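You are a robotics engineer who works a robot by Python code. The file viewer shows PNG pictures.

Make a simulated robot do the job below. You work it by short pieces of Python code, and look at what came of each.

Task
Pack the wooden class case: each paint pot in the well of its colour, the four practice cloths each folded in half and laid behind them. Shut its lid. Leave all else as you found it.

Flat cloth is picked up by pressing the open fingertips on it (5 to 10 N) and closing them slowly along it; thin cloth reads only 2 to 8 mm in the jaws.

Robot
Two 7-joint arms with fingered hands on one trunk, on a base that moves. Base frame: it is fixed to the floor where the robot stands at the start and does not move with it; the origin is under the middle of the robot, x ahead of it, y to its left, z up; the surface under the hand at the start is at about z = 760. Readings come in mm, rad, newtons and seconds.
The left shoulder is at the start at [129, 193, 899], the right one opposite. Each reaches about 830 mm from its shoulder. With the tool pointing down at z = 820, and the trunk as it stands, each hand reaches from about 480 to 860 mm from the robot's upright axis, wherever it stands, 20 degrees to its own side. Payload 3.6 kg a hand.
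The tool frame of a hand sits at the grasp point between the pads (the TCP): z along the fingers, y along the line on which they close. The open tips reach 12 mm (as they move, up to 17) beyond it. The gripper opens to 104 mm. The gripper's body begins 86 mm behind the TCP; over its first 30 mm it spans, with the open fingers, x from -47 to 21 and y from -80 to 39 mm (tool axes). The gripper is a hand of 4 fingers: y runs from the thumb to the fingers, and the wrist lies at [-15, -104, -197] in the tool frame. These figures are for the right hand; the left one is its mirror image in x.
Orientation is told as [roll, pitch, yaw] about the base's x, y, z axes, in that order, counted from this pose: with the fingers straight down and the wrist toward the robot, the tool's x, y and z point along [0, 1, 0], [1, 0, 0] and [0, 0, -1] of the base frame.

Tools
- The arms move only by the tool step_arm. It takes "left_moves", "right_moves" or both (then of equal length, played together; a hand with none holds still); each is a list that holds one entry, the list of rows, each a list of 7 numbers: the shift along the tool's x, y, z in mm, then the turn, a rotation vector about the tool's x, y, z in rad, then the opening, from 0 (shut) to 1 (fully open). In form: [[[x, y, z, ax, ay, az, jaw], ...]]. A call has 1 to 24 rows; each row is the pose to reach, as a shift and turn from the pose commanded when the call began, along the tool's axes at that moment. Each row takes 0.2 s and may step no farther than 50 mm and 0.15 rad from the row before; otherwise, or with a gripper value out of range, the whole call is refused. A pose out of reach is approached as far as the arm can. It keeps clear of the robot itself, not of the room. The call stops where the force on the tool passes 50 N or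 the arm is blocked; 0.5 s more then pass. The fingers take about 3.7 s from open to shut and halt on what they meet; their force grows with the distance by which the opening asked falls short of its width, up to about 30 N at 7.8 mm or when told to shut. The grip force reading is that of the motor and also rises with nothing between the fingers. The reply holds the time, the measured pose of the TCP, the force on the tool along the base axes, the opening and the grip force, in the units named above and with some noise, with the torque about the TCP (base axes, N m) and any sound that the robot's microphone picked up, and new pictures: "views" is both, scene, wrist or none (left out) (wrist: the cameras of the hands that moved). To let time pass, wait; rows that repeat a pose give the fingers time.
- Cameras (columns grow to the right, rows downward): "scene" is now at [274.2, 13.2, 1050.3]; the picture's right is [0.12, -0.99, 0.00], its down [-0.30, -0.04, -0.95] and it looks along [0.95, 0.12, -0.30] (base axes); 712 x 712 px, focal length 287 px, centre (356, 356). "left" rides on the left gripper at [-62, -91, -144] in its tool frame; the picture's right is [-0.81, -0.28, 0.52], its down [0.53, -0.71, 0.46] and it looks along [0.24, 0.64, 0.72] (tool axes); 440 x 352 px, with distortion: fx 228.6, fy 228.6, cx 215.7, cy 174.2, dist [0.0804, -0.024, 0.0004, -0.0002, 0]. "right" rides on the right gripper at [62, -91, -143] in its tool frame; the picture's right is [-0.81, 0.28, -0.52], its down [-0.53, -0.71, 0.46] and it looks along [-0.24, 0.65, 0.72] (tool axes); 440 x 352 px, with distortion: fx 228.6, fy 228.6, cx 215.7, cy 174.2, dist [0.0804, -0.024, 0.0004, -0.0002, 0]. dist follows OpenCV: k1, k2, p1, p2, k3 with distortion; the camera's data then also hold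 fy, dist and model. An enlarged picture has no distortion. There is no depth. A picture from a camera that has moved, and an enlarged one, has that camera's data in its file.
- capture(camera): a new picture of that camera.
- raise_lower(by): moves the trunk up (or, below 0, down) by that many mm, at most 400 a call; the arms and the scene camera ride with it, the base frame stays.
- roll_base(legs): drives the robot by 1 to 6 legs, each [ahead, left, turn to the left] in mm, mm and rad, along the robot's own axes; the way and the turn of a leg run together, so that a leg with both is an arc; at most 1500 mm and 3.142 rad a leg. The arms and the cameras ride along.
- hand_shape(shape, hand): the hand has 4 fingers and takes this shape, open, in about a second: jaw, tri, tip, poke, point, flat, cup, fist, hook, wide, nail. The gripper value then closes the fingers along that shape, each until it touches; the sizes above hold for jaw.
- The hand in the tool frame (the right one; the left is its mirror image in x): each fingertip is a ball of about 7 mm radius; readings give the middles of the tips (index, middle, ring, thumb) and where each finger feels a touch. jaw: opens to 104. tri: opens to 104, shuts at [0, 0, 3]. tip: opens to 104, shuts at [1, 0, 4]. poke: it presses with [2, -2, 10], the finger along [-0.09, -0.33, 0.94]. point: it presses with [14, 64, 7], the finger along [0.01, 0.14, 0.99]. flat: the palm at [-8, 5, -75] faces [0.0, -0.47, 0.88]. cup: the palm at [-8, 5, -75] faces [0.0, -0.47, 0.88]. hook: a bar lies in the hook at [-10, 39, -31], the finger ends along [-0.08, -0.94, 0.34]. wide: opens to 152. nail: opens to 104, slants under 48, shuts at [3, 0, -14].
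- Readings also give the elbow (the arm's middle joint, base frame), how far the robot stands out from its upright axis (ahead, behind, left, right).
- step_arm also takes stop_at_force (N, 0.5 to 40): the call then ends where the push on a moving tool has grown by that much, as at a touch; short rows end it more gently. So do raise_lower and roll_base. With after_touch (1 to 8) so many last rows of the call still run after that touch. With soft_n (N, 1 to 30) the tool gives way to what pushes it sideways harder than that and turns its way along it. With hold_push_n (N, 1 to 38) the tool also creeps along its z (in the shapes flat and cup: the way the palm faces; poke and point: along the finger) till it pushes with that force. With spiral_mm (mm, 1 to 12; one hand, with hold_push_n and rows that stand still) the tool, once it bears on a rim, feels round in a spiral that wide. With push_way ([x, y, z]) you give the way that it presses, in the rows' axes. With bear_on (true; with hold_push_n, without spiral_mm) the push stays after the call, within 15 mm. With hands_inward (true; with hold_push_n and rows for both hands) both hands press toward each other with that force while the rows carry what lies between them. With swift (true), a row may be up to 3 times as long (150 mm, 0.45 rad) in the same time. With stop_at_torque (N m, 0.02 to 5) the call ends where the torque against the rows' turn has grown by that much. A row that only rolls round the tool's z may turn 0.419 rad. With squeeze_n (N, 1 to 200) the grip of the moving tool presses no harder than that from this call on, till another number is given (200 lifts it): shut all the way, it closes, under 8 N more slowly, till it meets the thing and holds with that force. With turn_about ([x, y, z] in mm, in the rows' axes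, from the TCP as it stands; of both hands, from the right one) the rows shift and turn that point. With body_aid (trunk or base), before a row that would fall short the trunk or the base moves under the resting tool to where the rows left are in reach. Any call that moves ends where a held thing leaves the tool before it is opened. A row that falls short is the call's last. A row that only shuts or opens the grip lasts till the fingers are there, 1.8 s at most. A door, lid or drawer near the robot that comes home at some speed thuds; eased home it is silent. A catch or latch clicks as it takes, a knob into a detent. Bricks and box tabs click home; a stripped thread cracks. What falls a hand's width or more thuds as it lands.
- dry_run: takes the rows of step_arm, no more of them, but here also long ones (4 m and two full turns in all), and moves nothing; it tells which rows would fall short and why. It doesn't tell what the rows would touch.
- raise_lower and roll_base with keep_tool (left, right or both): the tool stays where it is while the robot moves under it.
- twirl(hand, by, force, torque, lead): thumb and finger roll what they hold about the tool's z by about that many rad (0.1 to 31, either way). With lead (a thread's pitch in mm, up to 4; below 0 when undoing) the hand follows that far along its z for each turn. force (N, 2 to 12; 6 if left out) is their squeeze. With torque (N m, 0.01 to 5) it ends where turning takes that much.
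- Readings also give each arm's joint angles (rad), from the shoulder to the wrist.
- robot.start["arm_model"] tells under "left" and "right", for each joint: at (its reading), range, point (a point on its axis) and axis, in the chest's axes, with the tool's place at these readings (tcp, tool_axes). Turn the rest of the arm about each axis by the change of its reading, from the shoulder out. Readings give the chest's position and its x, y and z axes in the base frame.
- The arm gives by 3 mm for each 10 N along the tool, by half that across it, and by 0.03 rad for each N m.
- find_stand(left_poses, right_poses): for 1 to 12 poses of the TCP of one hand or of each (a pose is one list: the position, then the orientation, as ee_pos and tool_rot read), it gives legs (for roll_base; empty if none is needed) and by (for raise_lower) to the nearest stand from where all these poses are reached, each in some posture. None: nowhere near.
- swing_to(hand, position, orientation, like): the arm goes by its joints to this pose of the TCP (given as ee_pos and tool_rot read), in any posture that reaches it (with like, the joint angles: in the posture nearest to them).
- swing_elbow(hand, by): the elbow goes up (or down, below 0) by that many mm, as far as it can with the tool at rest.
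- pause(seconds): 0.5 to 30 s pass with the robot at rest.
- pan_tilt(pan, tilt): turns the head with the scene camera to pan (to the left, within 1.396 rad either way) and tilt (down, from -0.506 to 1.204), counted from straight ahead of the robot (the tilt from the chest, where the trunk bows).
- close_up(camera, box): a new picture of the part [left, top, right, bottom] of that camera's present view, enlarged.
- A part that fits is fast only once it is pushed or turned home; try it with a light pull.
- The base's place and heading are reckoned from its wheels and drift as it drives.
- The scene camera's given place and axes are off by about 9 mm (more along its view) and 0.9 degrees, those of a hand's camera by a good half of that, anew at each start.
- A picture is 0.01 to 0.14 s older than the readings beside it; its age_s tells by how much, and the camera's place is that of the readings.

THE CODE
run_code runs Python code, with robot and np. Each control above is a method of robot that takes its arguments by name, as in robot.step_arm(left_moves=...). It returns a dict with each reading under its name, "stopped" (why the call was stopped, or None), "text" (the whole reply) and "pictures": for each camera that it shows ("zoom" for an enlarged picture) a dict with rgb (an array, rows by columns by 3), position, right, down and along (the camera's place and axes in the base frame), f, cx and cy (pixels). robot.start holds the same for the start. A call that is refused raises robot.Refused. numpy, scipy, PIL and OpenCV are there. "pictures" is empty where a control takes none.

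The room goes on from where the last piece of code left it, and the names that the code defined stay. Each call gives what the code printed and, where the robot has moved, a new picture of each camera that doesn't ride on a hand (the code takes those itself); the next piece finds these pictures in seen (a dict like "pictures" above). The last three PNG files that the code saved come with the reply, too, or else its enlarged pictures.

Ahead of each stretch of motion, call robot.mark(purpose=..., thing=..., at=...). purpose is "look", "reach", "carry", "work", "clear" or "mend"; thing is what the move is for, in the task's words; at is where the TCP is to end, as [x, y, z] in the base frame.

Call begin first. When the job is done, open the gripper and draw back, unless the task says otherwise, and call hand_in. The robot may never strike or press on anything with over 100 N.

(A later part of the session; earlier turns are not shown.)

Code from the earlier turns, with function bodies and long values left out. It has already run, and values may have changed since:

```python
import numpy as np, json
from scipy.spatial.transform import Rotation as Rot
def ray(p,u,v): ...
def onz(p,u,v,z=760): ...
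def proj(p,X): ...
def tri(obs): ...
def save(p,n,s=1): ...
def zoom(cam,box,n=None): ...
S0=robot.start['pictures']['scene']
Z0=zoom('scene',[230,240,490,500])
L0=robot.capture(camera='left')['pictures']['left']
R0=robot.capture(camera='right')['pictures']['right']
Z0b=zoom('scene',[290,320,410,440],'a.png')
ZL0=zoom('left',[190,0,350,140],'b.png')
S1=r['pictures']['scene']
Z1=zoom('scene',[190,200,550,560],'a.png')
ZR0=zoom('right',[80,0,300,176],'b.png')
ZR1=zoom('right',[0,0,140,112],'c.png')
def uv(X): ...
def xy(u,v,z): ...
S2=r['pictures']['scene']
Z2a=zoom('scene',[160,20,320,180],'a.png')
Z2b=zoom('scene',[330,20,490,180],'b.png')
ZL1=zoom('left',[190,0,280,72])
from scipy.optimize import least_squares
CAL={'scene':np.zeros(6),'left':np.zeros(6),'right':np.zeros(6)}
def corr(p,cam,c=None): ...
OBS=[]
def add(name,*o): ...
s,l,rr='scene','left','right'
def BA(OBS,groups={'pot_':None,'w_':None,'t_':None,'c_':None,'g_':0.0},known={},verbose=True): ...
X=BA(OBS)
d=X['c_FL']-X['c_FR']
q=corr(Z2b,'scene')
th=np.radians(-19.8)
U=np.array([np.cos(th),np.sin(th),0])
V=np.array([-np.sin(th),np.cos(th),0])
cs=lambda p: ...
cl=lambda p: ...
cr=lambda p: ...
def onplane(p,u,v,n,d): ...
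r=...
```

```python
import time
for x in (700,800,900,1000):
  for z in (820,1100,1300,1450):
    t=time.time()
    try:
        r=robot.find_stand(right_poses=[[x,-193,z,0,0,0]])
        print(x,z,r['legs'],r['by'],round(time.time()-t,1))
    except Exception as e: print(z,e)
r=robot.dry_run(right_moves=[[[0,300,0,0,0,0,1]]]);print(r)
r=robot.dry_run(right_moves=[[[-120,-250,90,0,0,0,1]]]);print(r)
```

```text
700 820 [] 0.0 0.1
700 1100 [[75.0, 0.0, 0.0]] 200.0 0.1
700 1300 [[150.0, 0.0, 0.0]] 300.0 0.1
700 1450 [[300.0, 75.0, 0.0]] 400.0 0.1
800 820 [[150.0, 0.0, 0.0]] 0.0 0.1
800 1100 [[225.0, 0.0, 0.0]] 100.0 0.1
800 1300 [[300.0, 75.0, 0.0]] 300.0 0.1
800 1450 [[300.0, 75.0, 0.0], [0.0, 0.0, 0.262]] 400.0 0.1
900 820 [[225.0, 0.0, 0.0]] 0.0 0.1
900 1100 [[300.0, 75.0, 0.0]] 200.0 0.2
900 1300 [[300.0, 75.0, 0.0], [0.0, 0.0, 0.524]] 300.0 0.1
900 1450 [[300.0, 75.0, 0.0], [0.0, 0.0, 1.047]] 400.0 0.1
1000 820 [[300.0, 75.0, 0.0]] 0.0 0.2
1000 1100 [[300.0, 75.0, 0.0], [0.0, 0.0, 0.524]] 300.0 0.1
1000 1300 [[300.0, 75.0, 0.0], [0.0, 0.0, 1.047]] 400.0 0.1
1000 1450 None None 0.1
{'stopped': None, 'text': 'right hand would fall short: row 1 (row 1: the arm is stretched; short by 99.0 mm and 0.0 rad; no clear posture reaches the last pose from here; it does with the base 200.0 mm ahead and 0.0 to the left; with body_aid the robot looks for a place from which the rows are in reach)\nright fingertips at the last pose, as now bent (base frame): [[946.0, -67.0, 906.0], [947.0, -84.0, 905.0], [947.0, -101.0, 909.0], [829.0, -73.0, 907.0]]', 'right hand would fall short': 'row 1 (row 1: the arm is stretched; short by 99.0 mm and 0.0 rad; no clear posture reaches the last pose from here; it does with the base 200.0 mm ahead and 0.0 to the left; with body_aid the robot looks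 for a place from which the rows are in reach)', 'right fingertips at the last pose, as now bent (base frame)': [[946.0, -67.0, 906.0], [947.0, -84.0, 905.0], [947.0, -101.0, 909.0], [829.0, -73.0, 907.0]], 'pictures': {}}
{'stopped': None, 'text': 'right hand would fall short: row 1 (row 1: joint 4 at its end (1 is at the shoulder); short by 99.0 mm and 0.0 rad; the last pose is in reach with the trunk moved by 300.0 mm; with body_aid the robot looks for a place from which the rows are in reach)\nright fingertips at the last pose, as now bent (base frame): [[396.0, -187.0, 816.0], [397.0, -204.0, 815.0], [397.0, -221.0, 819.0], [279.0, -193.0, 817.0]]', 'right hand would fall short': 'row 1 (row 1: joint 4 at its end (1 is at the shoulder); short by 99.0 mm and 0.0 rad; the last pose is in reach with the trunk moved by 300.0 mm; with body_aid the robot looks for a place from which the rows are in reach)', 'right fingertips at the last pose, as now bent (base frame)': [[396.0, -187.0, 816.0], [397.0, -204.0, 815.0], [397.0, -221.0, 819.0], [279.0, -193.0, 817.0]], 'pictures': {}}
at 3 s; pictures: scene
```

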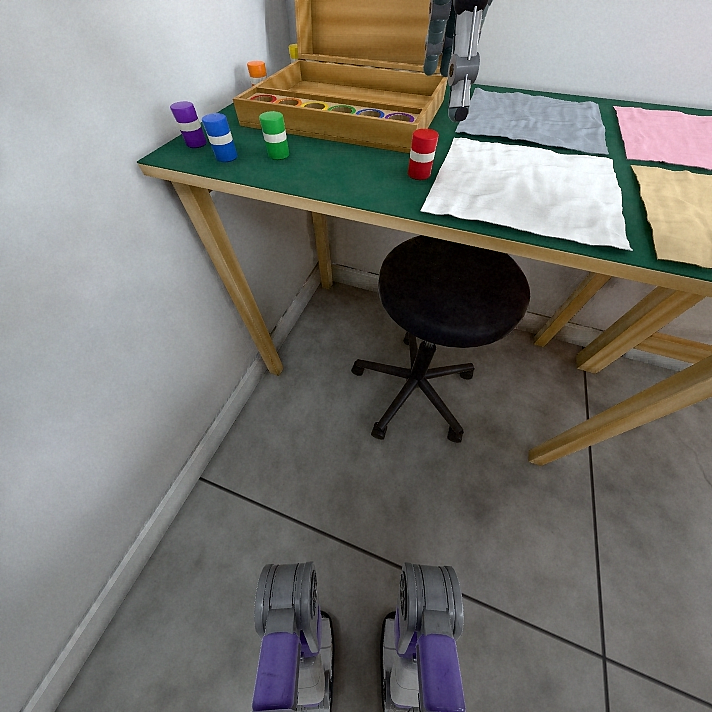

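```python
LAST={}
def st(r,hands=('left','right')):
    LAST.update({k:v for k,v in r.items() if k not in('pictures',)})
    if r.get('stopped'): print('STOPPED:',r['stopped'])
    known={'time_s','chest position','chest axes','head pan, tilt','stands out','robot x, y, heading','trunk travel left (down, up)','stopped','text','pictures'}
    for k in r:
        if k not in known and not any(k==h+'_'+a for h in('left','right') for a in('ee_pos','tool_rot','wrist_force','ft_torque','opening','grip_force','shape','fingertips','joint angles','elbow')): print(k,':',r[k])
    for h in hands:
        print(h,'uvz',uv(r[h+'_ee_pos']),'rot',r[h+'_tool_rot'],'F',r[h+'_wrist_force'],'open',r[h+'_opening'],'grip',r[h+'_grip_force'],'elbow',uv(r[h+'_elbow']),'q',r[h+'_joint angles'])
    b=r['robot x, y, heading'];print('t',r['time_s'],'base uv',uv([b[0],b[1],0])[:2],'head',round(np.degrees(b[2]-th),1),'chest',r['chest position'],r['chest axes'][0])
    return r
robot.mark(purpose='reach',thing='paint pots (working height)',at=[502,305,965])
r=st(robot.raise_lower(by=200,keep_tool='both'))
print(r['text'])
robot.mark(purpose='look',thing='paint pots and case',at=[502,305,965])
r=robot.pan_tilt(pan=0.15,tilt=0.7);S3=r['pictures']['scene'];print(S3['position'],S3['along']*100)
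```

```text
left uvz [369.4 456.7 964.4] rot [-0.002, 0.002, 0.0] F [-0.1, -0.1, 0.0] open 103.6 grip 0.1 elbow [  -6.1  521.8 1112. ] q [2.215, 1.372, -1.447, 2.114, 1.243, -1.26, 0.787]
right uvz [577.8 130.4 907.9] rot [0.0, 0.0, 0.0] F [0.0, 0.1, -0.3] open 103.6 grip 0.1 elbow [ 450.6 -206.6 1110. ] q [2.173, 0.607, -1.604, 1.817, 0.979, -1.34, 1.288]
t 6.5 base uv [-1.9  1.3] head 19.8 chest [64.7, 0.0, 1112.5] [0.8429, 0.0, -0.538]
time_s: 6.5
left_ee_pos: [502.3, 304.6, 964.4]
left_tool_rot: [-0.002, 0.002, 0.0]
left_wrist_force: [-0.1, -0.1, 0.0]
left_ft_torque: [0.02, 0.0, 0.0]
left_opening: 103.6
left_grip_force: 0.1
left_shape: jaw
left_fingertips: [[-6.0, 57.6, 2.9], [11.3, 59.5, 3.5], [27.8, 60.3, 0.5], [0.2, -58.7, 1.5]]
left_joint angles: [2.215, 1.372, -1.447, 2.114, 1.243, -1.26, 0.787]
left_elbow: [171.0, 493.0, 1112.0]
right_ee_pos: [587.8, -73.0, 907.9]
right_tool_rot: [0.0, 0.0, 0.0]
right_wrist_force: [0.0, 0.1, -0.3]
right_ft_torque: [-0.02, -0.01, -0.01]
right_opening: 103.6
right_grip_force: 0.1
right_shape: jaw
right_fingertips: [[6.2, 57.3, 3.0], [-11.1, 59.9, 3.5], [-27.8, 59.3, -0.4], [-0.2, -59.4, 2.3]]
right_joint angles: [2.173, 0.607, -1.604, 1.817, 0.979, -1.34, 1.288]
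right_elbow: [354.0, -347.0, 1110.0]
trunk travel left (down, up): [-335.0, 201.0]
robot x, y, heading: [-1.3, 1.9, -0.0]
stands out: [660.0, 280.0, 560.0, 410.0]
chest position: [64.7, 0.0, 1112.5]
chest axes: [[0.8429, 0.0, -0.538], [0.0, 1.0, 0.0], [0.538, 0.0, 0.8429]]
head pan, tilt: [0.0, 1.0]
[ 204.7   14.3 1219.3] [ 75.7  11.6 -64.3]
at 8 s; pictures: scene
```

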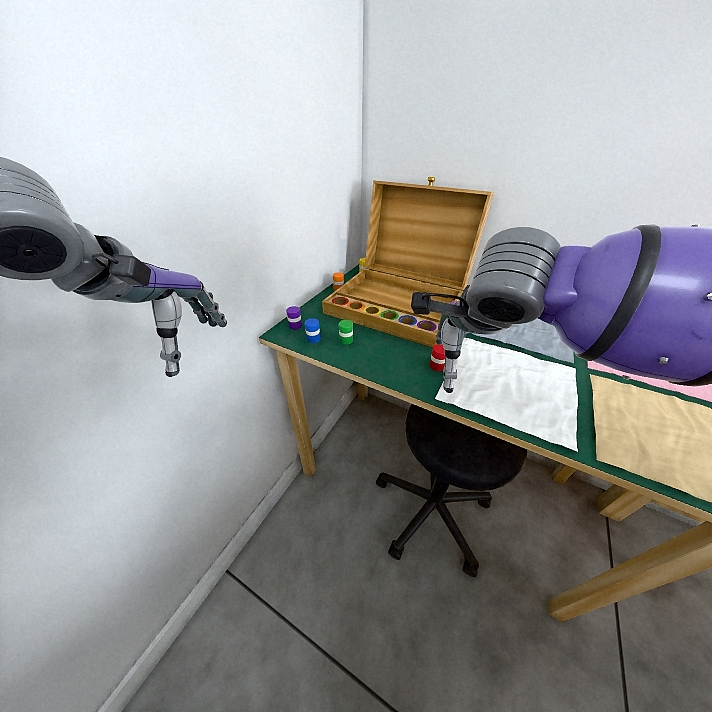

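```python
AM=robot.start['arm_model']
def fkc(h,q):
    m=AM[h];R=np.eye(3);t=np.zeros(3);P=[];A=[]
    for i in range(7):
        p=np.array(m['point'][i]);a=np.array(m['axis'][i]);a=a/np.linalg.norm(a)
        P.append(R@p+t);A.append(R@a)
        Ri=Rot.from_rotvec(a*(q[i]-m['at'][i])).as_matrix()
        t=t+R@(p-Ri@p);R=R@Ri
    T=np.array(m['tool_axes']).T;u_,s_,vt=np.linalg.svd(T)
    return R@np.array(m['tcp'])+t,R@(u_@vt),np.array(P),np.array(A)
def fk(h,q,ch):
    p,R,P,A=fkc(h,q);cp,cR=ch
    return cR@p+cp,cR@R,P@cR.T+cp,A@cR.T
def chest(r): return np.array(r['chest position'],float),np.array(r['chest axes'],float).T
R0m=np.array([[0,1,0],[1,0,0],[0,0,-1.]]).T
def rpy2R(rpy): return Rot.from_euler('xyz',rpy).as_matrix()@R0m
def R2rpy(R): return Rot.from_matrix(R@R0m.T).as_euler('xyz')
def ikstep(h,q,ch,p,R,n=20,W=None):
    q=np.array(q,float);rg=np.array(AM[h]['range'])
    for _ in range(n):
        pp,RR,P,A=fk(h,q,ch)
        e=np.r_[(p-pp)/1000,Rot.from_matrix(R@RR.T).as_rotvec()*0.3]
        if np.linalg.norm(e)<1e-4:break
        J=np.vstack([np.cross(A,(pp-P)/1000).T,A.T*0.3])
        dq=J.T@np.linalg.solve(J@J.T+1e-4*np.eye(6),e)
        q=np.clip(q+dq*min(1,0.2/np.abs(dq).max()),rg[:,0],rg[:,1])
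    return q,np.linalg.norm(e)*1000
from scipy.spatial.transform import Slerp
def lerpR(R1,R2,s): return Rot.from_rotvec(Rot.from_matrix(R2@R1.T).as_rotvec()*s).as_matrix()@R1
c0=chest(robot.start);c1=chest(LAST)
for h in('left','right'):
    print(fk(h,LAST[h+'_joint angles'],c1)[0],fk(h,LAST[h+'_joint angles'],c1)[2][3])
    q=robot.start[h+'_joint angles']
    for s_ in np.linspace(0,1,20):
        q,e=ikstep(h,q,(c0[0]*(1-s_)+c1[0]*s_,lerpR(c0[1],c1[1],s_)),np.array(LAST[h+'_ee_pos']),rpy2R([0,0,0]))
    print(h,q.round(2).tolist(),fk(h,q,c1)[2][3])
Z3a=zoom('scene',[270,165,510,405],'a.png')
Z3b=zoom('scene',[280,240,400,360],'b.png')
Z3c=zoom('scene',[0,150,250,400],'c.png')
```

```text
[502.2 304.5 964.6] [ 171.   492.7 1112.2]
left [2.21, 1.37, -1.44, 2.12, 1.24, -1.26, 0.79] [ 171.1  492.7 1112. ]
[587.6 -72.6 907.6] [ 354.3 -346.6 1110.1]
right [2.17, 0.61, -1.6, 1.82, 0.98, -1.34, 1.29] [ 354.1 -347.  1110. ]
at 8 s; pictures: a.png, b.png, c.png
```

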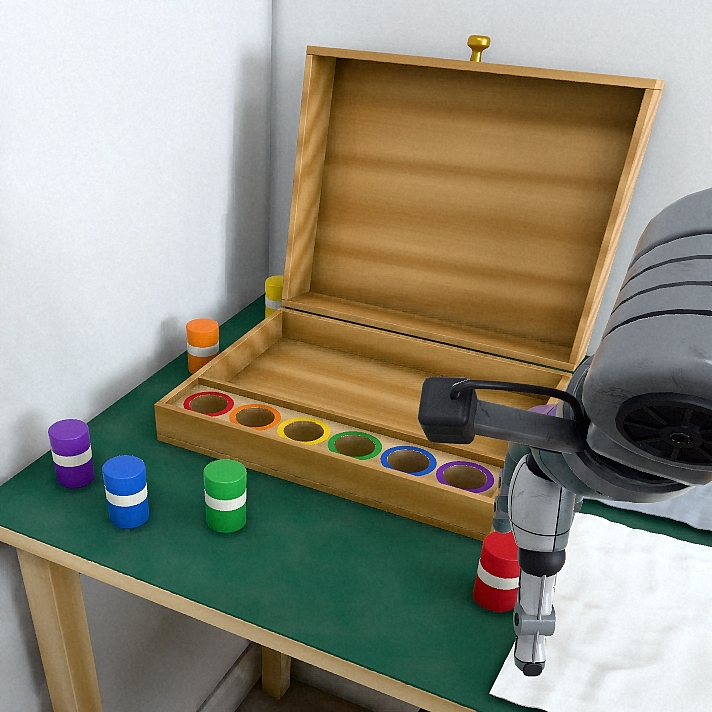

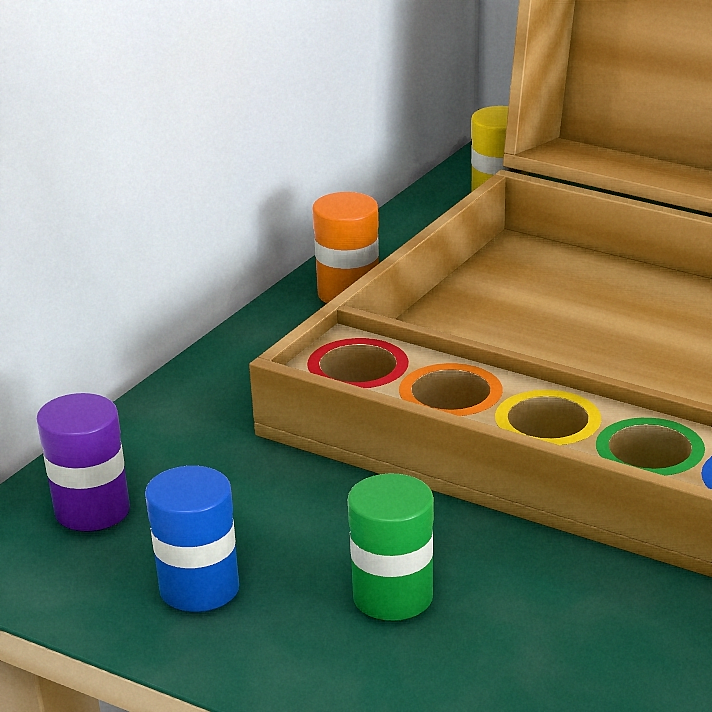

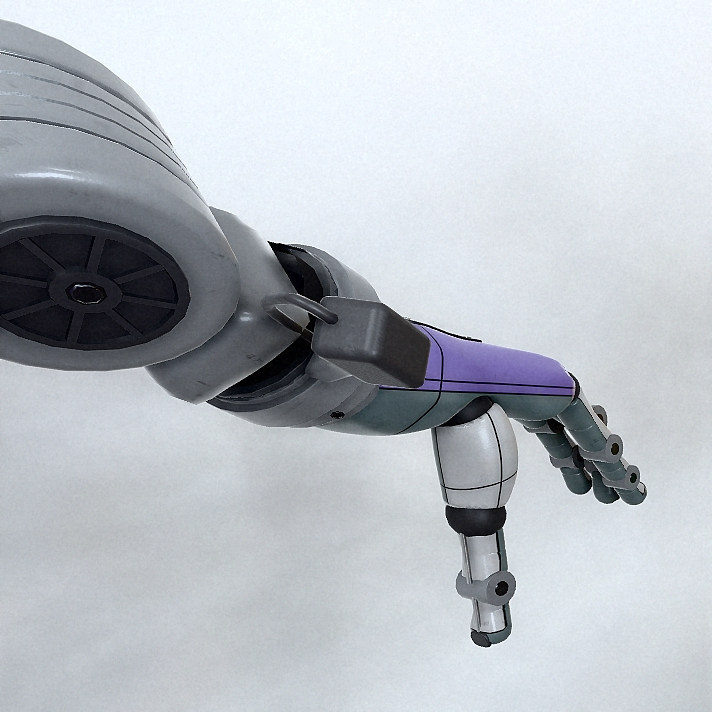

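```python
s,l,rr='scene','left','right'
add('pot_green',(Z3b,s,391,497));add('pot_blue',(Z3b,s,189,489));add('pot_purple',(Z3b,s,78,414));add('pot_orange',(Z3b,s,346,207));add('pot_yellow',(Z3b,s,499,117))
add('w_red',(Z3b,s,358,363));add('w_orange',(Z3b,s,451,389));add('w_yellow',(Z3b,s,548,417));add('w_green',(Z3b,s,650,446));add('w_blue',(Z3a,s,408,461));add('w_purple',(Z3a,s,465,476))
add('t_FL',(Z3b,s,255,434));add('c_FL',(Z3b,s,250,363));add('c_BLin',(Z3b,s,505,177));add('f_BL',(Z3b,s,505,229));add('c_divL',(Z3b,s,337,311));add('t_white',(Z3a,s,489,693))
add('lid_TL',(Z3a,s,306,52),(Z0,s,357,65));add('knob',(Z3a,s,479,41),(Z0,s,511,44))
add('lid_BL',(Z3b,s,504,165),(Z0b,s,379,148),(ZL1,l,328/2,197/2),(Z2a,s,616,169))
add('g_c1',(S3,s,381,487));add('g_leg',(S3,s,308,477));add('g_c3',(S3,s,471,576))
OBS=[o for o in OBS if not(o[0] in('c_FR','t_FR') and o[2]=='right')]
OBS=[o for o in OBS if o[0]!='t_FR']
X=BA(OBS)
for n in X: print(n,uv(X[n]))
q=cs(Z3b)
print('pot dia',np.linalg.norm(onz(q,349,497,814)-onz(q,434,497,814)),'body',np.linalg.norm(onz(q,353,597,762)-onz(q,433,597,762)),'well',np.linalg.norm(onz(q,508,416,794)-onz(q,588,418,794)),'ring',np.linalg.norm(onz(q,495,416,794)-onz(q,601,418,794)))
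print('lid TR',uv(onplane(cs(Z3a),662,88,V,192)),'wall',uv(onplane(cs(Z3a),271,100,U,1215)))
```

```text
scene [-4.1 -3.7 -3.2] [-0.08, -0.36, -0.38]
left [-0.3 -1.5 -2.5] [0.25, -0.06, -0.22]
right [ 0.2 -5.7 -5.9] [0.4, -0.99, 0.14]
rms 0.5895515764986379 [('pot_yellow', 'scene', array([ 2.2, -0.1])), ('c_FL', 'left', array([-0.3,  2.3])), ('g_c3', 'scene', array([ 2.7, -0.3]))]
c_BLin [1060.7  533.5  798.8]
c_FL [799.9 541.8 798.7]
c_FR [799.9 191.8 798.5]
c_divL [869.2 533.2 798.5]
f_BL [1061.7  533.5  765.3]
g_c1 [745.6 274.8   0.1]
g_c3 [ 614.  -128.1    0. ]
g_leg [636.7 570.2  -0.2]
knob [1133.4  363.3 1081.4]
lid_BL [1071.8  541.1  800.7]
lid_TL [1123.1  544.7 1059.5]
pot_blue [674.3 487.3 813.4]
pot_green [711.3 407.  813.4]
pot_orange [952.2 579.3 813.1]
pot_purple [699.5 568.1 813.4]
pot_red [727.6 164.1 813.4]
pot_yellow [1106.4  562.9  813.6]
t_FL [797.7 540.2 758.4]
t_corner [605.3 617.  760.1]
t_grey [906.4 137.3 760. ]
t_white [625.7 137.4 761.2]
t_white2 [ 629.1 -125.5  760.7]
t_white3 [880.  134.4 760.3]
w_blue [835.  284.3 793.1]
w_green [834.8 338.  793. ]
w_orange [835.2 446.4 792.7]
w_purple [835.8 230.7 792.9]
w_red [835.3 500.3 792.8]
w_yellow [835.1 392.3 793. ]
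pot dia 36.626981392187396 body 35.953953793196284 well 38.611229303533754 ring 51.161808313550004
lid TR [1184.6  192.  1048.3] wall [1215.   634.7  988.9]
at 8 s; pictures: none, as the robot has not moved
```

```python
def TR(yaw=0,pitch=0,roll=0):
    # table-relative: yaw to the left, pitch = fingers forward, roll>0 = hand top leans left
    return Rot.from_euler('z',th+np.radians(yaw)).as_matrix()@Rot.from_euler('x',-np.radians(roll)).as_matrix()@Rot.from_euler('y',-np.radians(pitch)).as_matrix()@R0m
def TP(u,v,z,yaw=0,pitch=0,roll=0): return xy(u,v,z),TR(yaw,pitch,roll)
CH_LOCAL=(np.array([66.,-1.9,1112.5]),c1[1]); CH_LOCAL=(np.array([65.,0,1112.5]),c1[1])
def chest_at(u,v,hd):
    Rz=Rot.from_euler('z',th+np.radians(hd)).as_matrix()
    return xy(u,v,0)+Rz@CH_LOCAL[0],Rz@CH_LOCAL[1]
WALL=633
def metrics(h,q,ch):
    p,R,P,A=fk(h,q,ch);S_,E_,W_=uv(P[1]),uv(P[3]),uv(P[5]);rg=np.array(AM[h]['range'])
    pts=[(S_*(1-t)+E_*t,58) for t in(0,.5)]+[(E_,65)]+[(E_*(1-t)+W_*t,r_) for t,r_ in((.3,55),(.55,64),(.75,55),(1,45))]
    wall=min(WALL-c[1]-r_ for c,r_ in pts)
    tab=min(np.hypot(max(0,600-c[0]),max(0,c[2]-815))-r_ for c,r_ in pts)
    m=np.minimum(q-rg[:,0],rg[:,1]-q)
    return wall,tab,m.min(),int(m.argmin())+1,E_
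def sim_line(h,q,ch,pose,n=12):
    p0,R0_,_,_=fk(h,q,ch);w=1e9;tb=1e9;mm=(9,0);emax=0
    for s_ in np.linspace(0,1,n+1)[1:]:
        q,e=ikstep(h,q,ch,p0*(1-s_)+pose[0]*s_,lerpR(R0_,pose[1],s_))
        a,b,c,j,E_=metrics(h,q,ch);w=min(w,a);tb=min(tb,b);mm=min(mm,(c,j));emax=max(emax,e)
    return q,(w,tb,mm,emax,E_)
def sim_elbow(h,q,ch,by):
    q=np.array(q,float);p,R,P,A=fk(h,q,ch);z1=P[3][2]+by;rg=np.array(AM[h]['range'])
    for i in range(300):
        pp,RR,P,A=fk(h,q,ch)
        if abs(P[3][2]-z1)<3:break
        J=np.vstack([np.cross(A,(pp-P)/1000).T,A.T*0.3]);nv=np.linalg.svd(J)[2][-1]
        dz=(fk(h,q+nv*1e-3,ch)[2][3][2]-P[3][2])
        qn=q+nv*0.015*np.sign(dz*(z1-P[3][2]))
        if np.any(qn<rg[:,0]+.05) or np.any(qn>rg[:,1]-.05):break
        q,_=ikstep(h,qn,ch,p,R)
    return q
def show(n,m,q): print(f'{n:12s} wall {m[0]:5.0f} tab {m[1]:5.0f} lim {m[2][0]:.2f}@{m[2][1]} err {m[3]:.1f} elbow',m[4].round(),np.round(q,2).tolist())
def potsim(A,B,eb):
    q=np.array(LAST['left_joint angles']);ch=chest_at(*A)
    print('hands',uv(fk('left',q,ch)[0]),uv(fk('right',LAST['right_joint angles'],ch)[0]),metrics('left',q,ch))
    if eb: q=sim_elbow('left',q,ch,eb)
    seq=[('green',711,407,10),('blue',674,487,20),('purple',700,568,35),('red',728,164,-15)]
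    for n,u,v,yw in seq:
        for nm,ps in [(n+' above',TP(u,v,870,yw)),(n,TP(u,v,806,yw)),('up',TP(u,v,880,yw)),('well',TP(835,uv(X['w_'+n])[1],880,0)),('in',TP(835,uv(X['w_'+n])[1],812,0)),('up',TP(835,uv(X['w_'+n])[1],870,0))]:
            q,m=sim_line('left',q,ch,ps,6)
            if nm!='up':show(nm,m,q)
    q,m=sim_line('left',q,ch,TP(835,500,870,0),6)
    ch=chest_at(*B)
    for n,u,v,o in [('orange',952,579,(25,0,0)),('yellow',1106,563,(10,15,5))]:
        for nm,ps in [(n+' above',TP(u,v,870,*o)),(n,TP(u,v,806,*o)),('up',TP(u,v,880,*o)),('well',TP(835,uv(X['w_'+n])[1],880,0,o[1],o[2])),('in',TP(835,uv(X['w_'+n])[1],812,0,o[1],o[2])),('up',TP(835,uv(X['w_'+n])[1],870,0))]:
            q,m=sim_line('left',q,ch,ps,6)
            if nm!='up':show(nm,m,q)
potsim((200,90,-15),(351,105,-15),0)
potsim((200,90,-15),(351,105,-15),-130)
```

```text
hands [764.2 254.1 964.6] [ 749.1 -132.3  907.6] (np.float64(46.42075650240395), np.float64(250.8707859960885), np.float64(0.39927), 4, array([ 493. ,  521.6, 1112.2]))
green above  wall     2 tab   207 lim 0.27@4 err 0.0 elbow [ 368.  566. 1104.] [2.05, 1.8, -1.62, 2.23, 0.95, -1.07, 1.05]
green        wall     3 tab   143 lim 0.28@4 err 0.0 elbow [ 384.  563. 1100.] [1.97, 1.74, -1.78, 2.18, 0.73, -0.92, 1.21]
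well         wall     6 tab   207 lim 0.33@4 err 0.0 elbow [ 495.  520. 1096.] [2.08, 1.37, -1.58, 1.82, 1.07, -1.05, 0.86]
in           wall    48 tab   149 lim 0.69@4 err 0.0 elbow [ 502.  515. 1081.] [1.96, 1.33, -1.65, 1.78, 0.94, -0.89, 0.97]
blue above   wall    -0 tab   201 lim 0.30@4 err 0.0 elbow [ 303.  567. 1111.] [2.03, 2.01, -1.63, 2.21, 0.98, -1.02, 1.01]
blue         wall    -0 tab   146 lim 0.31@4 err 0.0 elbow [ 320.  568. 1106.] [2.01, 1.95, -1.83, 2.16, 0.76, -0.87, 1.17]
well         wall     0 tab   205 lim 0.31@4 err 0.0 elbow [ 523.  501. 1093.] [2.06, 1.26, -1.56, 1.86, 1.0, -1.13, 1.01]
in           wall    68 tab   149 lim 0.65@4 err 0.0 elbow [ 528.  495. 1074.] [1.94, 1.23, -1.62, 1.82, 0.86, -0.99, 1.11]
purple above wall     0 tab   200 lim 0.49@4 err 0.0 elbow [ 324.  568. 1112.] [2.01, 1.94, -1.6, 1.95, 0.99, -1.05, 1.08]
purple       wall    -0 tab   143 lim 0.57@4 err 0.0 elbow [ 340.  568. 1107.] [1.98, 1.89, -1.78, 1.9, 0.84, -0.88, 1.24]
well         wall     1 tab   203 lim 0.45@4 err 0.0 elbow [ 553.  474. 1088.] [2.05, 1.13, -1.53, 1.88, 0.94, -1.22, 1.12]
in           wall    95 tab   149 lim 0.64@4 err 0.0 elbow [ 555.  469. 1065.] [1.92, 1.1, -1.59, 1.83, 0.81, -1.09, 1.21]
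red above    wall    86 tab   196 lim 0.25@4 err 0.0 elbow [ 545.  481. 1084.] [2.02, 1.16, -1.56, 2.27, 0.87, -1.26, 1.22]
red          wall    87 tab   143 lim 0.25@4 err 0.0 elbow [ 546.  477. 1060.] [1.88, 1.13, -1.64, 2.21, 0.68, -1.16, 1.29]
well         wall    19 tab   205 lim 0.29@4 err 0.1 elbow [ 443.  546. 1099.] [2.04, 1.55, -1.54, 1.5, 1.41, -0.87, 0.28]
in           wall    22 tab   149 lim 0.92@3 err 0.0 elbow [ 454.  542. 1090.] [1.93, 1.51, -1.64, 1.45, 1.39, -0.66, 0.32]
orange above wall    -4 tab   202 lim 0.91@2 err 0.0 elbow [ 564.  572. 1101.] [2.01, 1.65, -1.57, 1.57, 1.14, -0.95, 0.79]
orange       wall    -3 tab   143 lim 0.89@3 err 0.0 elbow [ 577.  568. 1095.] [1.92, 1.61, -1.68, 1.53, 1.07, -0.76, 0.91]
well         wall   -15 tab   210 lim 0.28@4 err 0.0 elbow [ 470.  583. 1113.] [2.01, 1.96, -1.57, 2.23, 1.14, -0.92, 0.7]
in           wall   -15 tab   149 lim 0.28@4 err 0.0 elbow [ 487.  583. 1108.] [1.97, 1.9, -1.78, 2.18, 0.89, -0.74, 0.86]
yellow above wall   -14 tab   172 lim 0.44@4 err 0.1 elbow [ 670.  518. 1082.] [1.99, 1.27, -1.62, 0.95, 1.57, -0.48, 0.2]
yellow       wall    23 tab   108 lim 0.80@4 err 0.0 elbow [ 682.  505. 1056.] [1.82, 1.19, -1.61, 0.83, 1.74, -0.33, 0.08]
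well         wall   -15 tab   182 lim 0.07@4 err 0.0 elbow [ 450.  582. 1105.] [2.06, 2.02, -1.77, 2.45, 0.6, -0.73, 1.17]
in           wall   -15 tab   114 lim 0.08@4 err 0.0 elbow [ 471.  583. 1087.] [2.14, 1.94, -2.1, 2.36, 0.22, -0.66, 1.41]
hands [764.2 254.1 964.6] [ 749.1 -132.3  907.6] (np.float64(46.42075650240395), np.float64(250.8707859960885), np.float64(0.39927), 4, array([ 493. ,  521.6, 1112.2]))
green above  wall    42 tab   135 lim 0.27@4 err 0.1 elbow [373. 518. 938.] [0.27, 0.97, 0.58, 2.23, 0.79, -1.56, 0.63]
green        wall    52 tab   120 lim 0.28@4 err 0.0 elbow [349. 505. 914.] [0.2, 0.87, 0.49, 2.18, 0.65, -1.41, 0.6]
well         wall    42 tab   126 lim 0.33@4 err 0.0 elbow [496. 488. 975.] [1.06, 1.05, -0.23, 1.82, 0.82, -1.43, 0.57]
in           wall    80 tab   104 lim 0.60@6 err 0.0 elbow [479. 485. 952.] [0.92, 1.02, -0.24, 1.78, 0.73, -1.27, 0.58]
blue above   wall    27 tab   152 lim 0.30@4 err 0.1 elbow [317. 523. 939.] [0.01, 0.88, 0.91, 2.21, 0.82, -1.54, 0.58]
blue         wall    48 tab   139 lim 0.31@4 err 0.0 elbow [297. 508. 919.] [-0.02, 0.79, 0.77, 2.16, 0.69, -1.37, 0.57]
well         wall    22 tab   114 lim 0.31@4 err 0.1 elbow [519. 469. 975.] [1.21, 1.0, -0.42, 1.86, 0.76, -1.49, 0.7]
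in           wall    98 tab   102 lim 0.55@6 err 0.0 elbow [503. 469. 953.] [1.07, 0.98, -0.45, 1.82, 0.67, -1.33, 0.73]
purple above wall    21 tab   147 lim 0.49@4 err 0.1 elbow [338. 534. 959.] [0.03, 0.98, 0.91, 1.95, 0.74, -1.5, 0.68]
purple       wall    36 tab   129 lim 0.53@6 err 0.0 elbow [324. 523. 939.] [0.02, 0.9, 0.78, 1.9, 0.65, -1.35, 0.7]
well         wall    19 tab   172 lim 0.28@2 err 0.0 elbow [ 560.  428. 1223.] [-0.28, 2.28, 0.49, 1.88, 1.13, -0.75, 1.45]
in           wall   141 tab   149 lim 0.27@2 err 0.0 elbow [ 582.  419. 1187.] [-0.49, 2.3, 0.52, 1.83, 0.9, -0.7, 1.64]
red above    wall   132 tab   207 lim 0.25@4 err 0.0 elbow [ 553.  435. 1226.] [-0.25, 2.26, 0.53, 2.27, 0.87, -0.83, 1.62]
red          wall   134 tab   143 lim 0.25@4 err 0.0 elbow [ 579.  425. 1185.] [-0.49, 2.27, 0.56, 2.21, 0.63, -0.84, 1.77]
well         wall    28 tab   217 lim 0.29@4 err 0.0 elbow [ 451.  540. 1148.] [0.28, 1.75, 0.0, 1.5, 1.59, -0.67, 0.29]
in           wall    29 tab   149 lim 0.77@2 err 0.0 elbow [ 474.  530. 1142.] [-0.1, 1.8, 0.14, 1.45, 1.61, -0.43, 0.35]
orange above wall     8 tab   207 lim 0.71@2 err 0.1 elbow [ 584.  556. 1178.] [0.57, 1.86, -0.45, 1.57, 1.33, -0.66, 0.93]
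orange       wall     5 tab   143 lim 0.73@2 err 0.0 elbow [ 589.  563. 1125.] [0.48, 1.69, -0.37, 1.53, 1.13, -0.65, 0.99]
well         wall    17 tab   217 lim 0.28@4 err 0.1 elbow [ 516.  541. 1254.] [0.92, 2.16, -0.89, 2.23, 1.02, -0.41, 1.13]
in           wall     2 tab   149 lim 0.28@4 err 0.0 elbow [ 531.  566. 1191.] [1.02, 1.95, -1.08, 2.18, 0.7, -0.49, 1.28]
yellow above wall     6 tab   123 lim 0.44@4 err 0.1 elbow [ 671.  497. 1003.] [1.3, 1.07, -0.29, 0.95, 1.02, -0.82, 0.05]
yellow       wall    23 tab    94 lim 0.80@4 err 0.0 elbow [674. 484. 980.] [1.24, 0.99, -0.29, 0.83, 1.06, -0.68, -0.04]
well         wall     3 tab   120 lim 0.07@4 err 0.1 elbow [436. 536. 943.] [-0.14, 0.84, 0.84, 2.45, 0.79, -1.14, 0.59]
in           wall    35 tab    76 lim 0.08@4 err 0.0 elbow [415. 518. 922.] [-0.15, 0.74, 0.64, 2.36, 0.62, -0.96, 0.54]
at 8 s; pictures: none, as the robot has not moved
```

```python
def potsim(A,B,eb,n_=25):
    q=np.array(LAST['left_joint angles']);ch=chest_at(*A)
    if eb: q=sim_elbow('left',q,ch,eb)
    print('hands',uv(fk('left',q,ch)[0]),uv(fk('right',LAST['right_joint angles'],ch)[0]),metrics('left',q,ch))
    seq=[('blue',674,487,20,20),('purple',700,568,35,20),('green',711,407,10,10),('red',728,164,0,0),('orange',952,579,25,15)]
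    for n,u,v,yw,y2 in seq:
        for nm,ps in [(n+' above',TP(u,v,870,yw)),(n,TP(u,v,806,yw)),('up',TP(u,v,880,yw)),('well',TP(835,uv(X['w_'+n])[1],880,y2)),('in',TP(835,uv(X['w_'+n])[1],812,y2)),('up',TP(835,uv(X['w_'+n])[1],870,y2))]:
            q,m=sim_line('left',q,ch,ps,n_)
            if nm!='up':show(nm,m,q)
    ch=chest_at(*B)
    for n,u,v,o in [('yellow',1106,563,(10,15,5))]:
        for nm,ps in [(n+' above',TP(u,v,870,*o)),(n,TP(u,v,806,*o)),('up',TP(u,v,880,*o)),('well',TP(835,uv(X['w_'+n])[1],880,0,o[1],o[2])),('in',TP(835,uv(X['w_'+n])[1],812,0,o[1],o[2])),('up',TP(835,uv(X['w_'+n])[1],870,0))]:
            q,m=sim_line('left',q,ch,ps,n_)
            if nm!='up':show(nm,m,q)
potsim((335,40,12),(385,95,0),0)
potsim((335,40,12),(385,95,0),-140)
```

```text
hands [763.2 442.3 964.6] [925.2  91.2 907.6] (np.float64(10.44244228225216), np.float64(265.71189134924356), np.float64(0.39927), 4, array([ 400.1,  557.6, 1112.2]))
blue above   wall     9 tab   209 lim 0.20@4 err 0.1 elbow [ 296.  549. 1102.] [2.04, 1.71, -1.61, 2.31, 0.99, -1.01, 0.92]
blue         wall    16 tab   146 lim 0.20@4 err 0.0 elbow [ 311.  552. 1096.] [1.94, 1.66, -1.76, 2.26, 0.75, -0.86, 1.07]
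well         wall     9 tab   203 lim 0.18@4 err 0.0 elbow [ 562.  497. 1087.] [2.08, 0.81, -1.58, 2.07, 0.87, -1.44, 1.44]
in           wall    71 tab   149 lim 0.45@4 err 0.0 elbow [ 562.  493. 1055.] [1.95, 0.8, -1.65, 2.02, 0.71, -1.35, 1.5]
purple above wall     9 tab   195 lim 0.33@4 err 0.0 elbow [ 320.  554. 1100.] [2.05, 1.63, -1.6, 2.06, 0.99, -1.06, 1.0]
purple       wall    12 tab   143 lim 0.46@4 err 0.0 elbow [ 333.  556. 1093.] [1.94, 1.58, -1.71, 2.01, 0.82, -0.9, 1.14]
well         wall     9 tab   201 lim 0.28@4 err 0.0 elbow [ 597.  465. 1084.] [2.07, 0.66, -1.58, 2.06, 0.86, -1.54, 1.55]
in           wall   103 tab   149 lim 0.45@4 err 0.0 elbow [ 596.  461. 1050.] [1.95, 0.65, -1.66, 2.01, 0.7, -1.45, 1.61]
green above  wall     9 tab   194 lim 0.15@4 err 0.0 elbow [ 363.  558. 1096.] [2.05, 1.49, -1.62, 2.37, 0.94, -1.08, 1.0]
green        wall    10 tab   143 lim 0.15@4 err 0.0 elbow [ 374.  558. 1083.] [1.92, 1.45, -1.72, 2.31, 0.7, -0.96, 1.12]
well         wall     9 tab   204 lim 0.15@4 err 0.1 elbow [ 513.  526. 1091.] [2.08, 1.0, -1.58, 2.03, 0.94, -1.21, 1.12]
in           wall    42 tab   149 lim 0.48@4 err 0.0 elbow [ 516.  523. 1063.] [1.95, 0.97, -1.65, 1.99, 0.78, -1.1, 1.19]
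red above    wall    42 tab   191 lim 0.06@4 err 0.1 elbow [ 595.  467. 1074.] [2.04, 0.67, -1.62, 2.45, 0.79, -1.56, 1.58]
red          wall   101 tab   139 lim 0.07@4 err 0.0 elbow [ 589.  465. 1036.] [1.91, 0.66, -1.74, 2.39, 0.56, -1.49, 1.6]
well         wall    16 tab   200 lim 0.06@4 err 0.0 elbow [ 444.  551. 1095.] [2.09, 1.23, -1.58, 1.67, 1.37, -0.89, 0.29]
in           wall    17 tab   149 lim 0.85@4 err 0.0 elbow [ 451.  548. 1076.] [1.97, 1.2, -1.64, 1.62, 1.29, -0.72, 0.33]
orange above wall    18 tab   197 lim 0.87@4 err 0.1 elbow [ 568.  492. 1087.] [2.08, 0.79, -1.59, 0.9, 1.31, -0.9, 0.44]
orange       wall    40 tab   143 lim 0.79@4 err 0.0 elbow [ 574.  483. 1058.] [1.97, 0.75, -1.6, 0.83, 1.31, -0.77, 0.44]
well         wall    22 tab   205 lim 0.64@4 err 0.1 elbow [ 464.  546. 1098.] [2.13, 1.17, -1.64, 1.87, 1.05, -1.06, 0.91]
in           wall    22 tab   149 lim 0.64@4 err 0.0 elbow [ 471.  543. 1077.] [2.0, 1.14, -1.69, 1.83, 0.9, -0.93, 1.0]
yellow above wall     5 tab   171 lim 0.67@4 err 0.0 elbow [ 667.  527. 1072.] [1.99, 0.96, -1.57, 0.93, 1.46, -0.52, 0.26]
yellow       wall    21 tab   108 lim 0.78@4 err 0.0 elbow [ 677.  513. 1042.] [1.86, 0.89, -1.55, 0.81, 1.54, -0.4, 0.16]
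well         wall   -33 tab   180 lim 0.07@4 err 0.0 elbow [ 464.  601. 1100.] [1.95, 1.67, -1.65, 2.44, 0.57, -0.8, 1.24]
in           wall   -33 tab   114 lim 0.07@4 err 0.0 elbow [ 486.  600. 1089.] [1.84, 1.59, -1.81, 2.35, 0.2, -0.72, 1.49]
hands [763.2 442.3 964.6] [925.2  91.2 907.6] (np.float64(47.717737100480576), np.float64(150.56481740801527), np.float64(0.2373852145260098), 6, array([454.5, 520.3, 974.1]))
blue above   wall    43 tab   154 lim 0.20@4 err 0.0 elbow [321. 498. 924.] [0.42, 0.94, 0.41, 2.31, 0.86, -1.57, 0.49]
blue         wall    71 tab   134 lim 0.20@4 err 0.0 elbow [301. 473. 899.] [0.31, 0.84, 0.35, 2.26, 0.71, -1.41, 0.43]
well         wall    57 tab    40 lim 0.12@6 err 0.0 elbow [553. 416. 909.] [1.31, 0.48, -0.61, 2.07, 0.41, -1.89, 0.86]
in           wall   151 tab    37 lim 0.12@6 err 0.0 elbow [521. 417. 884.] [1.17, 0.51, -0.66, 2.02, 0.31, -1.71, 0.88]
purple above wall    47 tab    43 lim 0.14@6 err 0.0 elbow [339. 520. 956.] [0.52, 1.06, 0.3, 2.06, 0.79, -1.49, 0.64]
purple       wall    48 tab   126 lim 0.46@4 err 0.0 elbow [327. 502. 929.] [0.44, 0.97, 0.25, 2.01, 0.67, -1.35, 0.62]
well         wall    43 tab    35 lim 0.05@6 err 0.0 elbow [578. 390. 912.] [1.37, 0.39, -0.74, 2.06, 0.36, -1.95, 0.97]
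in           wall   173 tab    24 lim 0.06@6 err 0.0 elbow [547. 395. 886.] [1.24, 0.43, -0.81, 2.01, 0.27, -1.78, 1.0]
green above  wall    40 tab    33 lim 0.08@6 err 0.0 elbow [364. 528. 968.] [0.71, 1.11, -0.06, 2.37, 0.87, -1.46, 0.7]
green        wall    40 tab   128 lim 0.15@4 err 0.0 elbow [345. 514. 944.] [0.55, 1.05, -0.11, 2.31, 0.7, -1.31, 0.67]
well         wall    39 tab    77 lim 0.15@4 err 0.1 elbow [517. 465. 930.] [1.29, 0.68, -0.54, 2.03, 0.64, -1.67, 0.67]
in           wall   103 tab    73 lim 0.34@6 err 0.0 elbow [490. 461. 906.] [1.15, 0.69, -0.58, 1.99, 0.54, -1.5, 0.67]
red above    wall   104 tab    24 lim 0.00@6 err 0.9 elbow [550. 394. 888.] [1.26, 0.43, -0.86, 2.45, 0.44, -2.01, 0.96]
red          wall   160 tab    24 lim 0.01@6 err 0.0 elbow [508. 408. 870.] [1.12, 0.51, -0.96, 2.39, 0.29, -1.8, 0.96]
well         wall    45 tab    39 lim 0.04@6 err 0.0 elbow [457. 523. 981.] [1.28, 0.99, -0.42, 1.67, 1.07, -1.31, 0.12]
in           wall    45 tab   107 lim 0.70@6 err 0.0 elbow [446. 515. 958.] [1.15, 0.96, -0.44, 1.62, 1.01, -1.15, 0.09]
orange above wall    40 tab   119 lim 0.71@6 err 0.1 elbow [ 580.  464. 1010.] [1.69, 0.63, -0.58, 0.9, 0.69, -1.21, 0.22]
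orange       wall    40 tab   108 lim 0.79@4 err 0.0 elbow [577. 455. 987.] [1.6, 0.6, -0.58, 0.83, 0.68, -1.06, 0.2]
well         wall    44 tab   116 lim 0.53@6 err 0.1 elbow [474. 509. 965.] [1.28, 0.91, -0.49, 1.87, 0.79, -1.48, 0.58]
in           wall    59 tab   100 lim 0.54@6 err 0.0 elbow [457. 502. 942.] [1.14, 0.89, -0.52, 1.83, 0.7, -1.31, 0.59]
yellow above wall    23 tab    82 lim 0.58@6 err 0.0 elbow [674. 494. 989.] [1.53, 0.76, -0.43, 0.93, 0.87, -0.88, 0.02]
yellow       wall    23 tab    89 lim 0.78@4 err 0.0 elbow [674. 482. 969.] [1.46, 0.71, -0.42, 0.81, 0.9, -0.74, -0.06]
well         wall   -19 tab    89 lim 0.07@4 err 0.0 elbow [446. 579. 988.] [0.15, 1.17, 0.36, 2.44, 0.71, -1.05, 0.82]
in           wall   -10 tab    89 lim 0.07@4 err 0.0 elbow [431. 562. 955.] [0.13, 1.06, 0.17, 2.35, 0.51, -0.92, 0.79]
at 8 s; pictures: none, as the robot has not moved
```

```python
def leg_to(u,v,hd):
    b=LAST['robot x, y, heading'];T=xy(u,v,0)[:2]-np.array(b[:2]);a=b[2]
    d=np.array([[np.cos(a),np.sin(a)],[-np.sin(a),np.cos(a)]])@T
    w=(th+np.radians(hd)-a+np.pi)%(2*np.pi)-np.pi
    if abs(w)>1e-3:
        Vm=np.array([[np.sin(w),-(1-np.cos(w))],[1-np.cos(w),np.sin(w)]])/w
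        d=np.linalg.solve(Vm,d)
    return [float(d[0]),float(d[1]),float(w)]
potsim((240,20,15),(385,60,0),0)
lg=leg_to(240,20,15);print(lg)
robot.mark(purpose='reach',thing='paint pots',at=xy(646,445,964).tolist())
r=st(robot.roll_base(legs=[lg]))
S4=r['pictures']['scene']
```

```text
hands [646.6 444.2 964.6] [826.7 102.  907.6] (np.float64(27.743151913259112), np.float64(301.8071935079858), np.float64(0.39927), 4, array([ 278. ,  540.3, 1112.2]))
blue above   wall    28 tab   209 lim 0.40@4 err 0.0 elbow [ 292.  540. 1092.] [2.04, 1.33, -1.57, 1.95, 1.04, -1.03, 0.86]
blue         wall    28 tab   146 lim 0.57@4 err 0.0 elbow [ 300.  538. 1075.] [1.92, 1.29, -1.63, 1.9, 0.89, -0.89, 0.96]
well         wall    29 tab   202 lim 0.56@4 err 0.0 elbow [ 501.  437. 1085.] [2.08, 0.57, -1.56, 1.58, 0.92, -1.28, 1.2]
in           wall   131 tab   149 lim 0.74@6 err 0.0 elbow [ 501.  432. 1052.] [1.97, 0.55, -1.61, 1.53, 0.81, -1.17, 1.25]
purple above wall    31 tab   194 lim 0.75@6 err 0.0 elbow [ 318.  537. 1090.] [2.04, 1.25, -1.56, 1.66, 1.03, -1.06, 0.92]
purple       wall    31 tab   143 lim 0.85@4 err 0.0 elbow [ 325.  534. 1072.] [1.93, 1.21, -1.61, 1.62, 0.93, -0.92, 1.01]
well         wall    32 tab   201 lim 0.66@6 err 0.0 elbow [ 523.  410. 1084.] [2.08, 0.45, -1.56, 1.58, 0.9, -1.34, 1.29]
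in           wall   158 tab   149 lim 0.67@6 err 0.0 elbow [ 522.  405. 1051.] [1.97, 0.44, -1.62, 1.54, 0.79, -1.25, 1.35]
green above  wall    37 tab   194 lim 0.55@4 err 0.0 elbow [ 346.  531. 1088.] [2.05, 1.15, -1.58, 1.97, 1.02, -1.05, 0.88]
green        wall    37 tab   143 lim 0.55@4 err 0.0 elbow [ 352.  527. 1066.] [1.93, 1.12, -1.63, 1.92, 0.87, -0.93, 0.96]
well         wall    39 tab   203 lim 0.56@4 err 0.1 elbow [ 472.  466. 1087.] [2.08, 0.7, -1.56, 1.53, 1.05, -1.09, 0.87]
in           wall   102 tab   149 lim 0.89@1 err 0.0 elbow [ 473.  461. 1056.] [1.97, 0.68, -1.61, 1.49, 0.94, -0.97, 0.93]
red above    wall   101 tab   195 lim 0.45@4 err 0.1 elbow [ 498.  440. 1078.] [2.06, 0.58, -1.6, 2.06, 0.86, -1.34, 1.31]
red          wall   128 tab   143 lim 0.45@4 err 0.0 elbow [ 496.  436. 1044.] [1.94, 0.57, -1.68, 2.01, 0.7, -1.26, 1.35]
well         wall    66 tab   201 lim 0.46@4 err 0.0 elbow [ 442.  488. 1084.] [2.05, 0.81, -1.5, 1.08, 1.51, -0.91, 0.01]
in           wall    66 tab   149 lim 0.92@1 err 0.0 elbow [ 447.  481. 1054.] [1.93, 0.78, -1.51, 1.02, 1.51, -0.78, -0.03]
orange above wall    57 tab   175 lim 0.16@4 err 69.8 elbow [ 534.  391. 1072.] [2.05, 0.38, -1.7, 0.29, 1.65, -0.8, 0.11]
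orange       wall    69 tab   116 lim 0.16@4 err 81.2 elbow [ 530.  389. 1039.] [1.95, 0.38, -1.79, 0.27, 1.77, -0.68, 0.1]
well         wall    69 tab   188 lim 0.41@4 err 0.1 elbow [ 454.  475. 1154.] [2.41, 0.74, -2.12, 1.35, 1.41, -0.74, 0.76]
in           wall    93 tab   149 lim 0.41@3 err 0.0 elbow [ 466.  470. 1123.] [2.28, 0.7, -2.15, 1.3, 1.31, -0.62, 0.85]
yellow above wall    23 tab   172 lim 0.44@3 err 0.0 elbow [ 679.  482. 1086.] [2.1, 0.91, -1.82, 0.74, 1.93, -0.46, -0.09]
yellow       wall    23 tab   108 lim 0.54@4 err 0.1 elbow [ 691.  464. 1045.] [1.91, 0.83, -1.69, 0.58, 2.07, -0.4, -0.3]
well         wall     2 tab   180 lim 0.14@4 err 0.0 elbow [ 433.  563. 1077.] [2.43, 1.78, -2.07, 2.37, 0.73, -0.75, 0.98]
in           wall     3 tab   114 lim 0.15@4 err 0.1 elbow [ 454.  565. 1078.] [2.4, 1.7, -2.32, 2.29, 0.33, -0.61, 1.28]
[236.44605660863118, -54.544827891728055, -0.08377580409572793]
left uvz [644.3 446.  965.1] rot [-0.002, 0.0, -0.077] F [0.0, -0.3, -0.1] open 103.6 grip 0.0 elbow [ 274.4  539.8 1112. ] q [2.217, 1.372, -1.447, 2.114, 1.243, -1.262, 0.787]
right uvz [826.8 104.5 908.7] rot [0.0, 0.0, -0.077] F [0.2, -0.1, 0.1] open 103.6 grip 0.0 elbow [ 674.  -221.8 1111. ] q [2.175, 0.609, -1.602, 1.819, 0.979, -1.342, 1.288]
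t 9.8 base uv [241.4  20.2] head 15.5 chest [297.4, -68.5, 1112.4] [0.8402, -0.065, -0.5384]
at 10 s; pictures: scene
```

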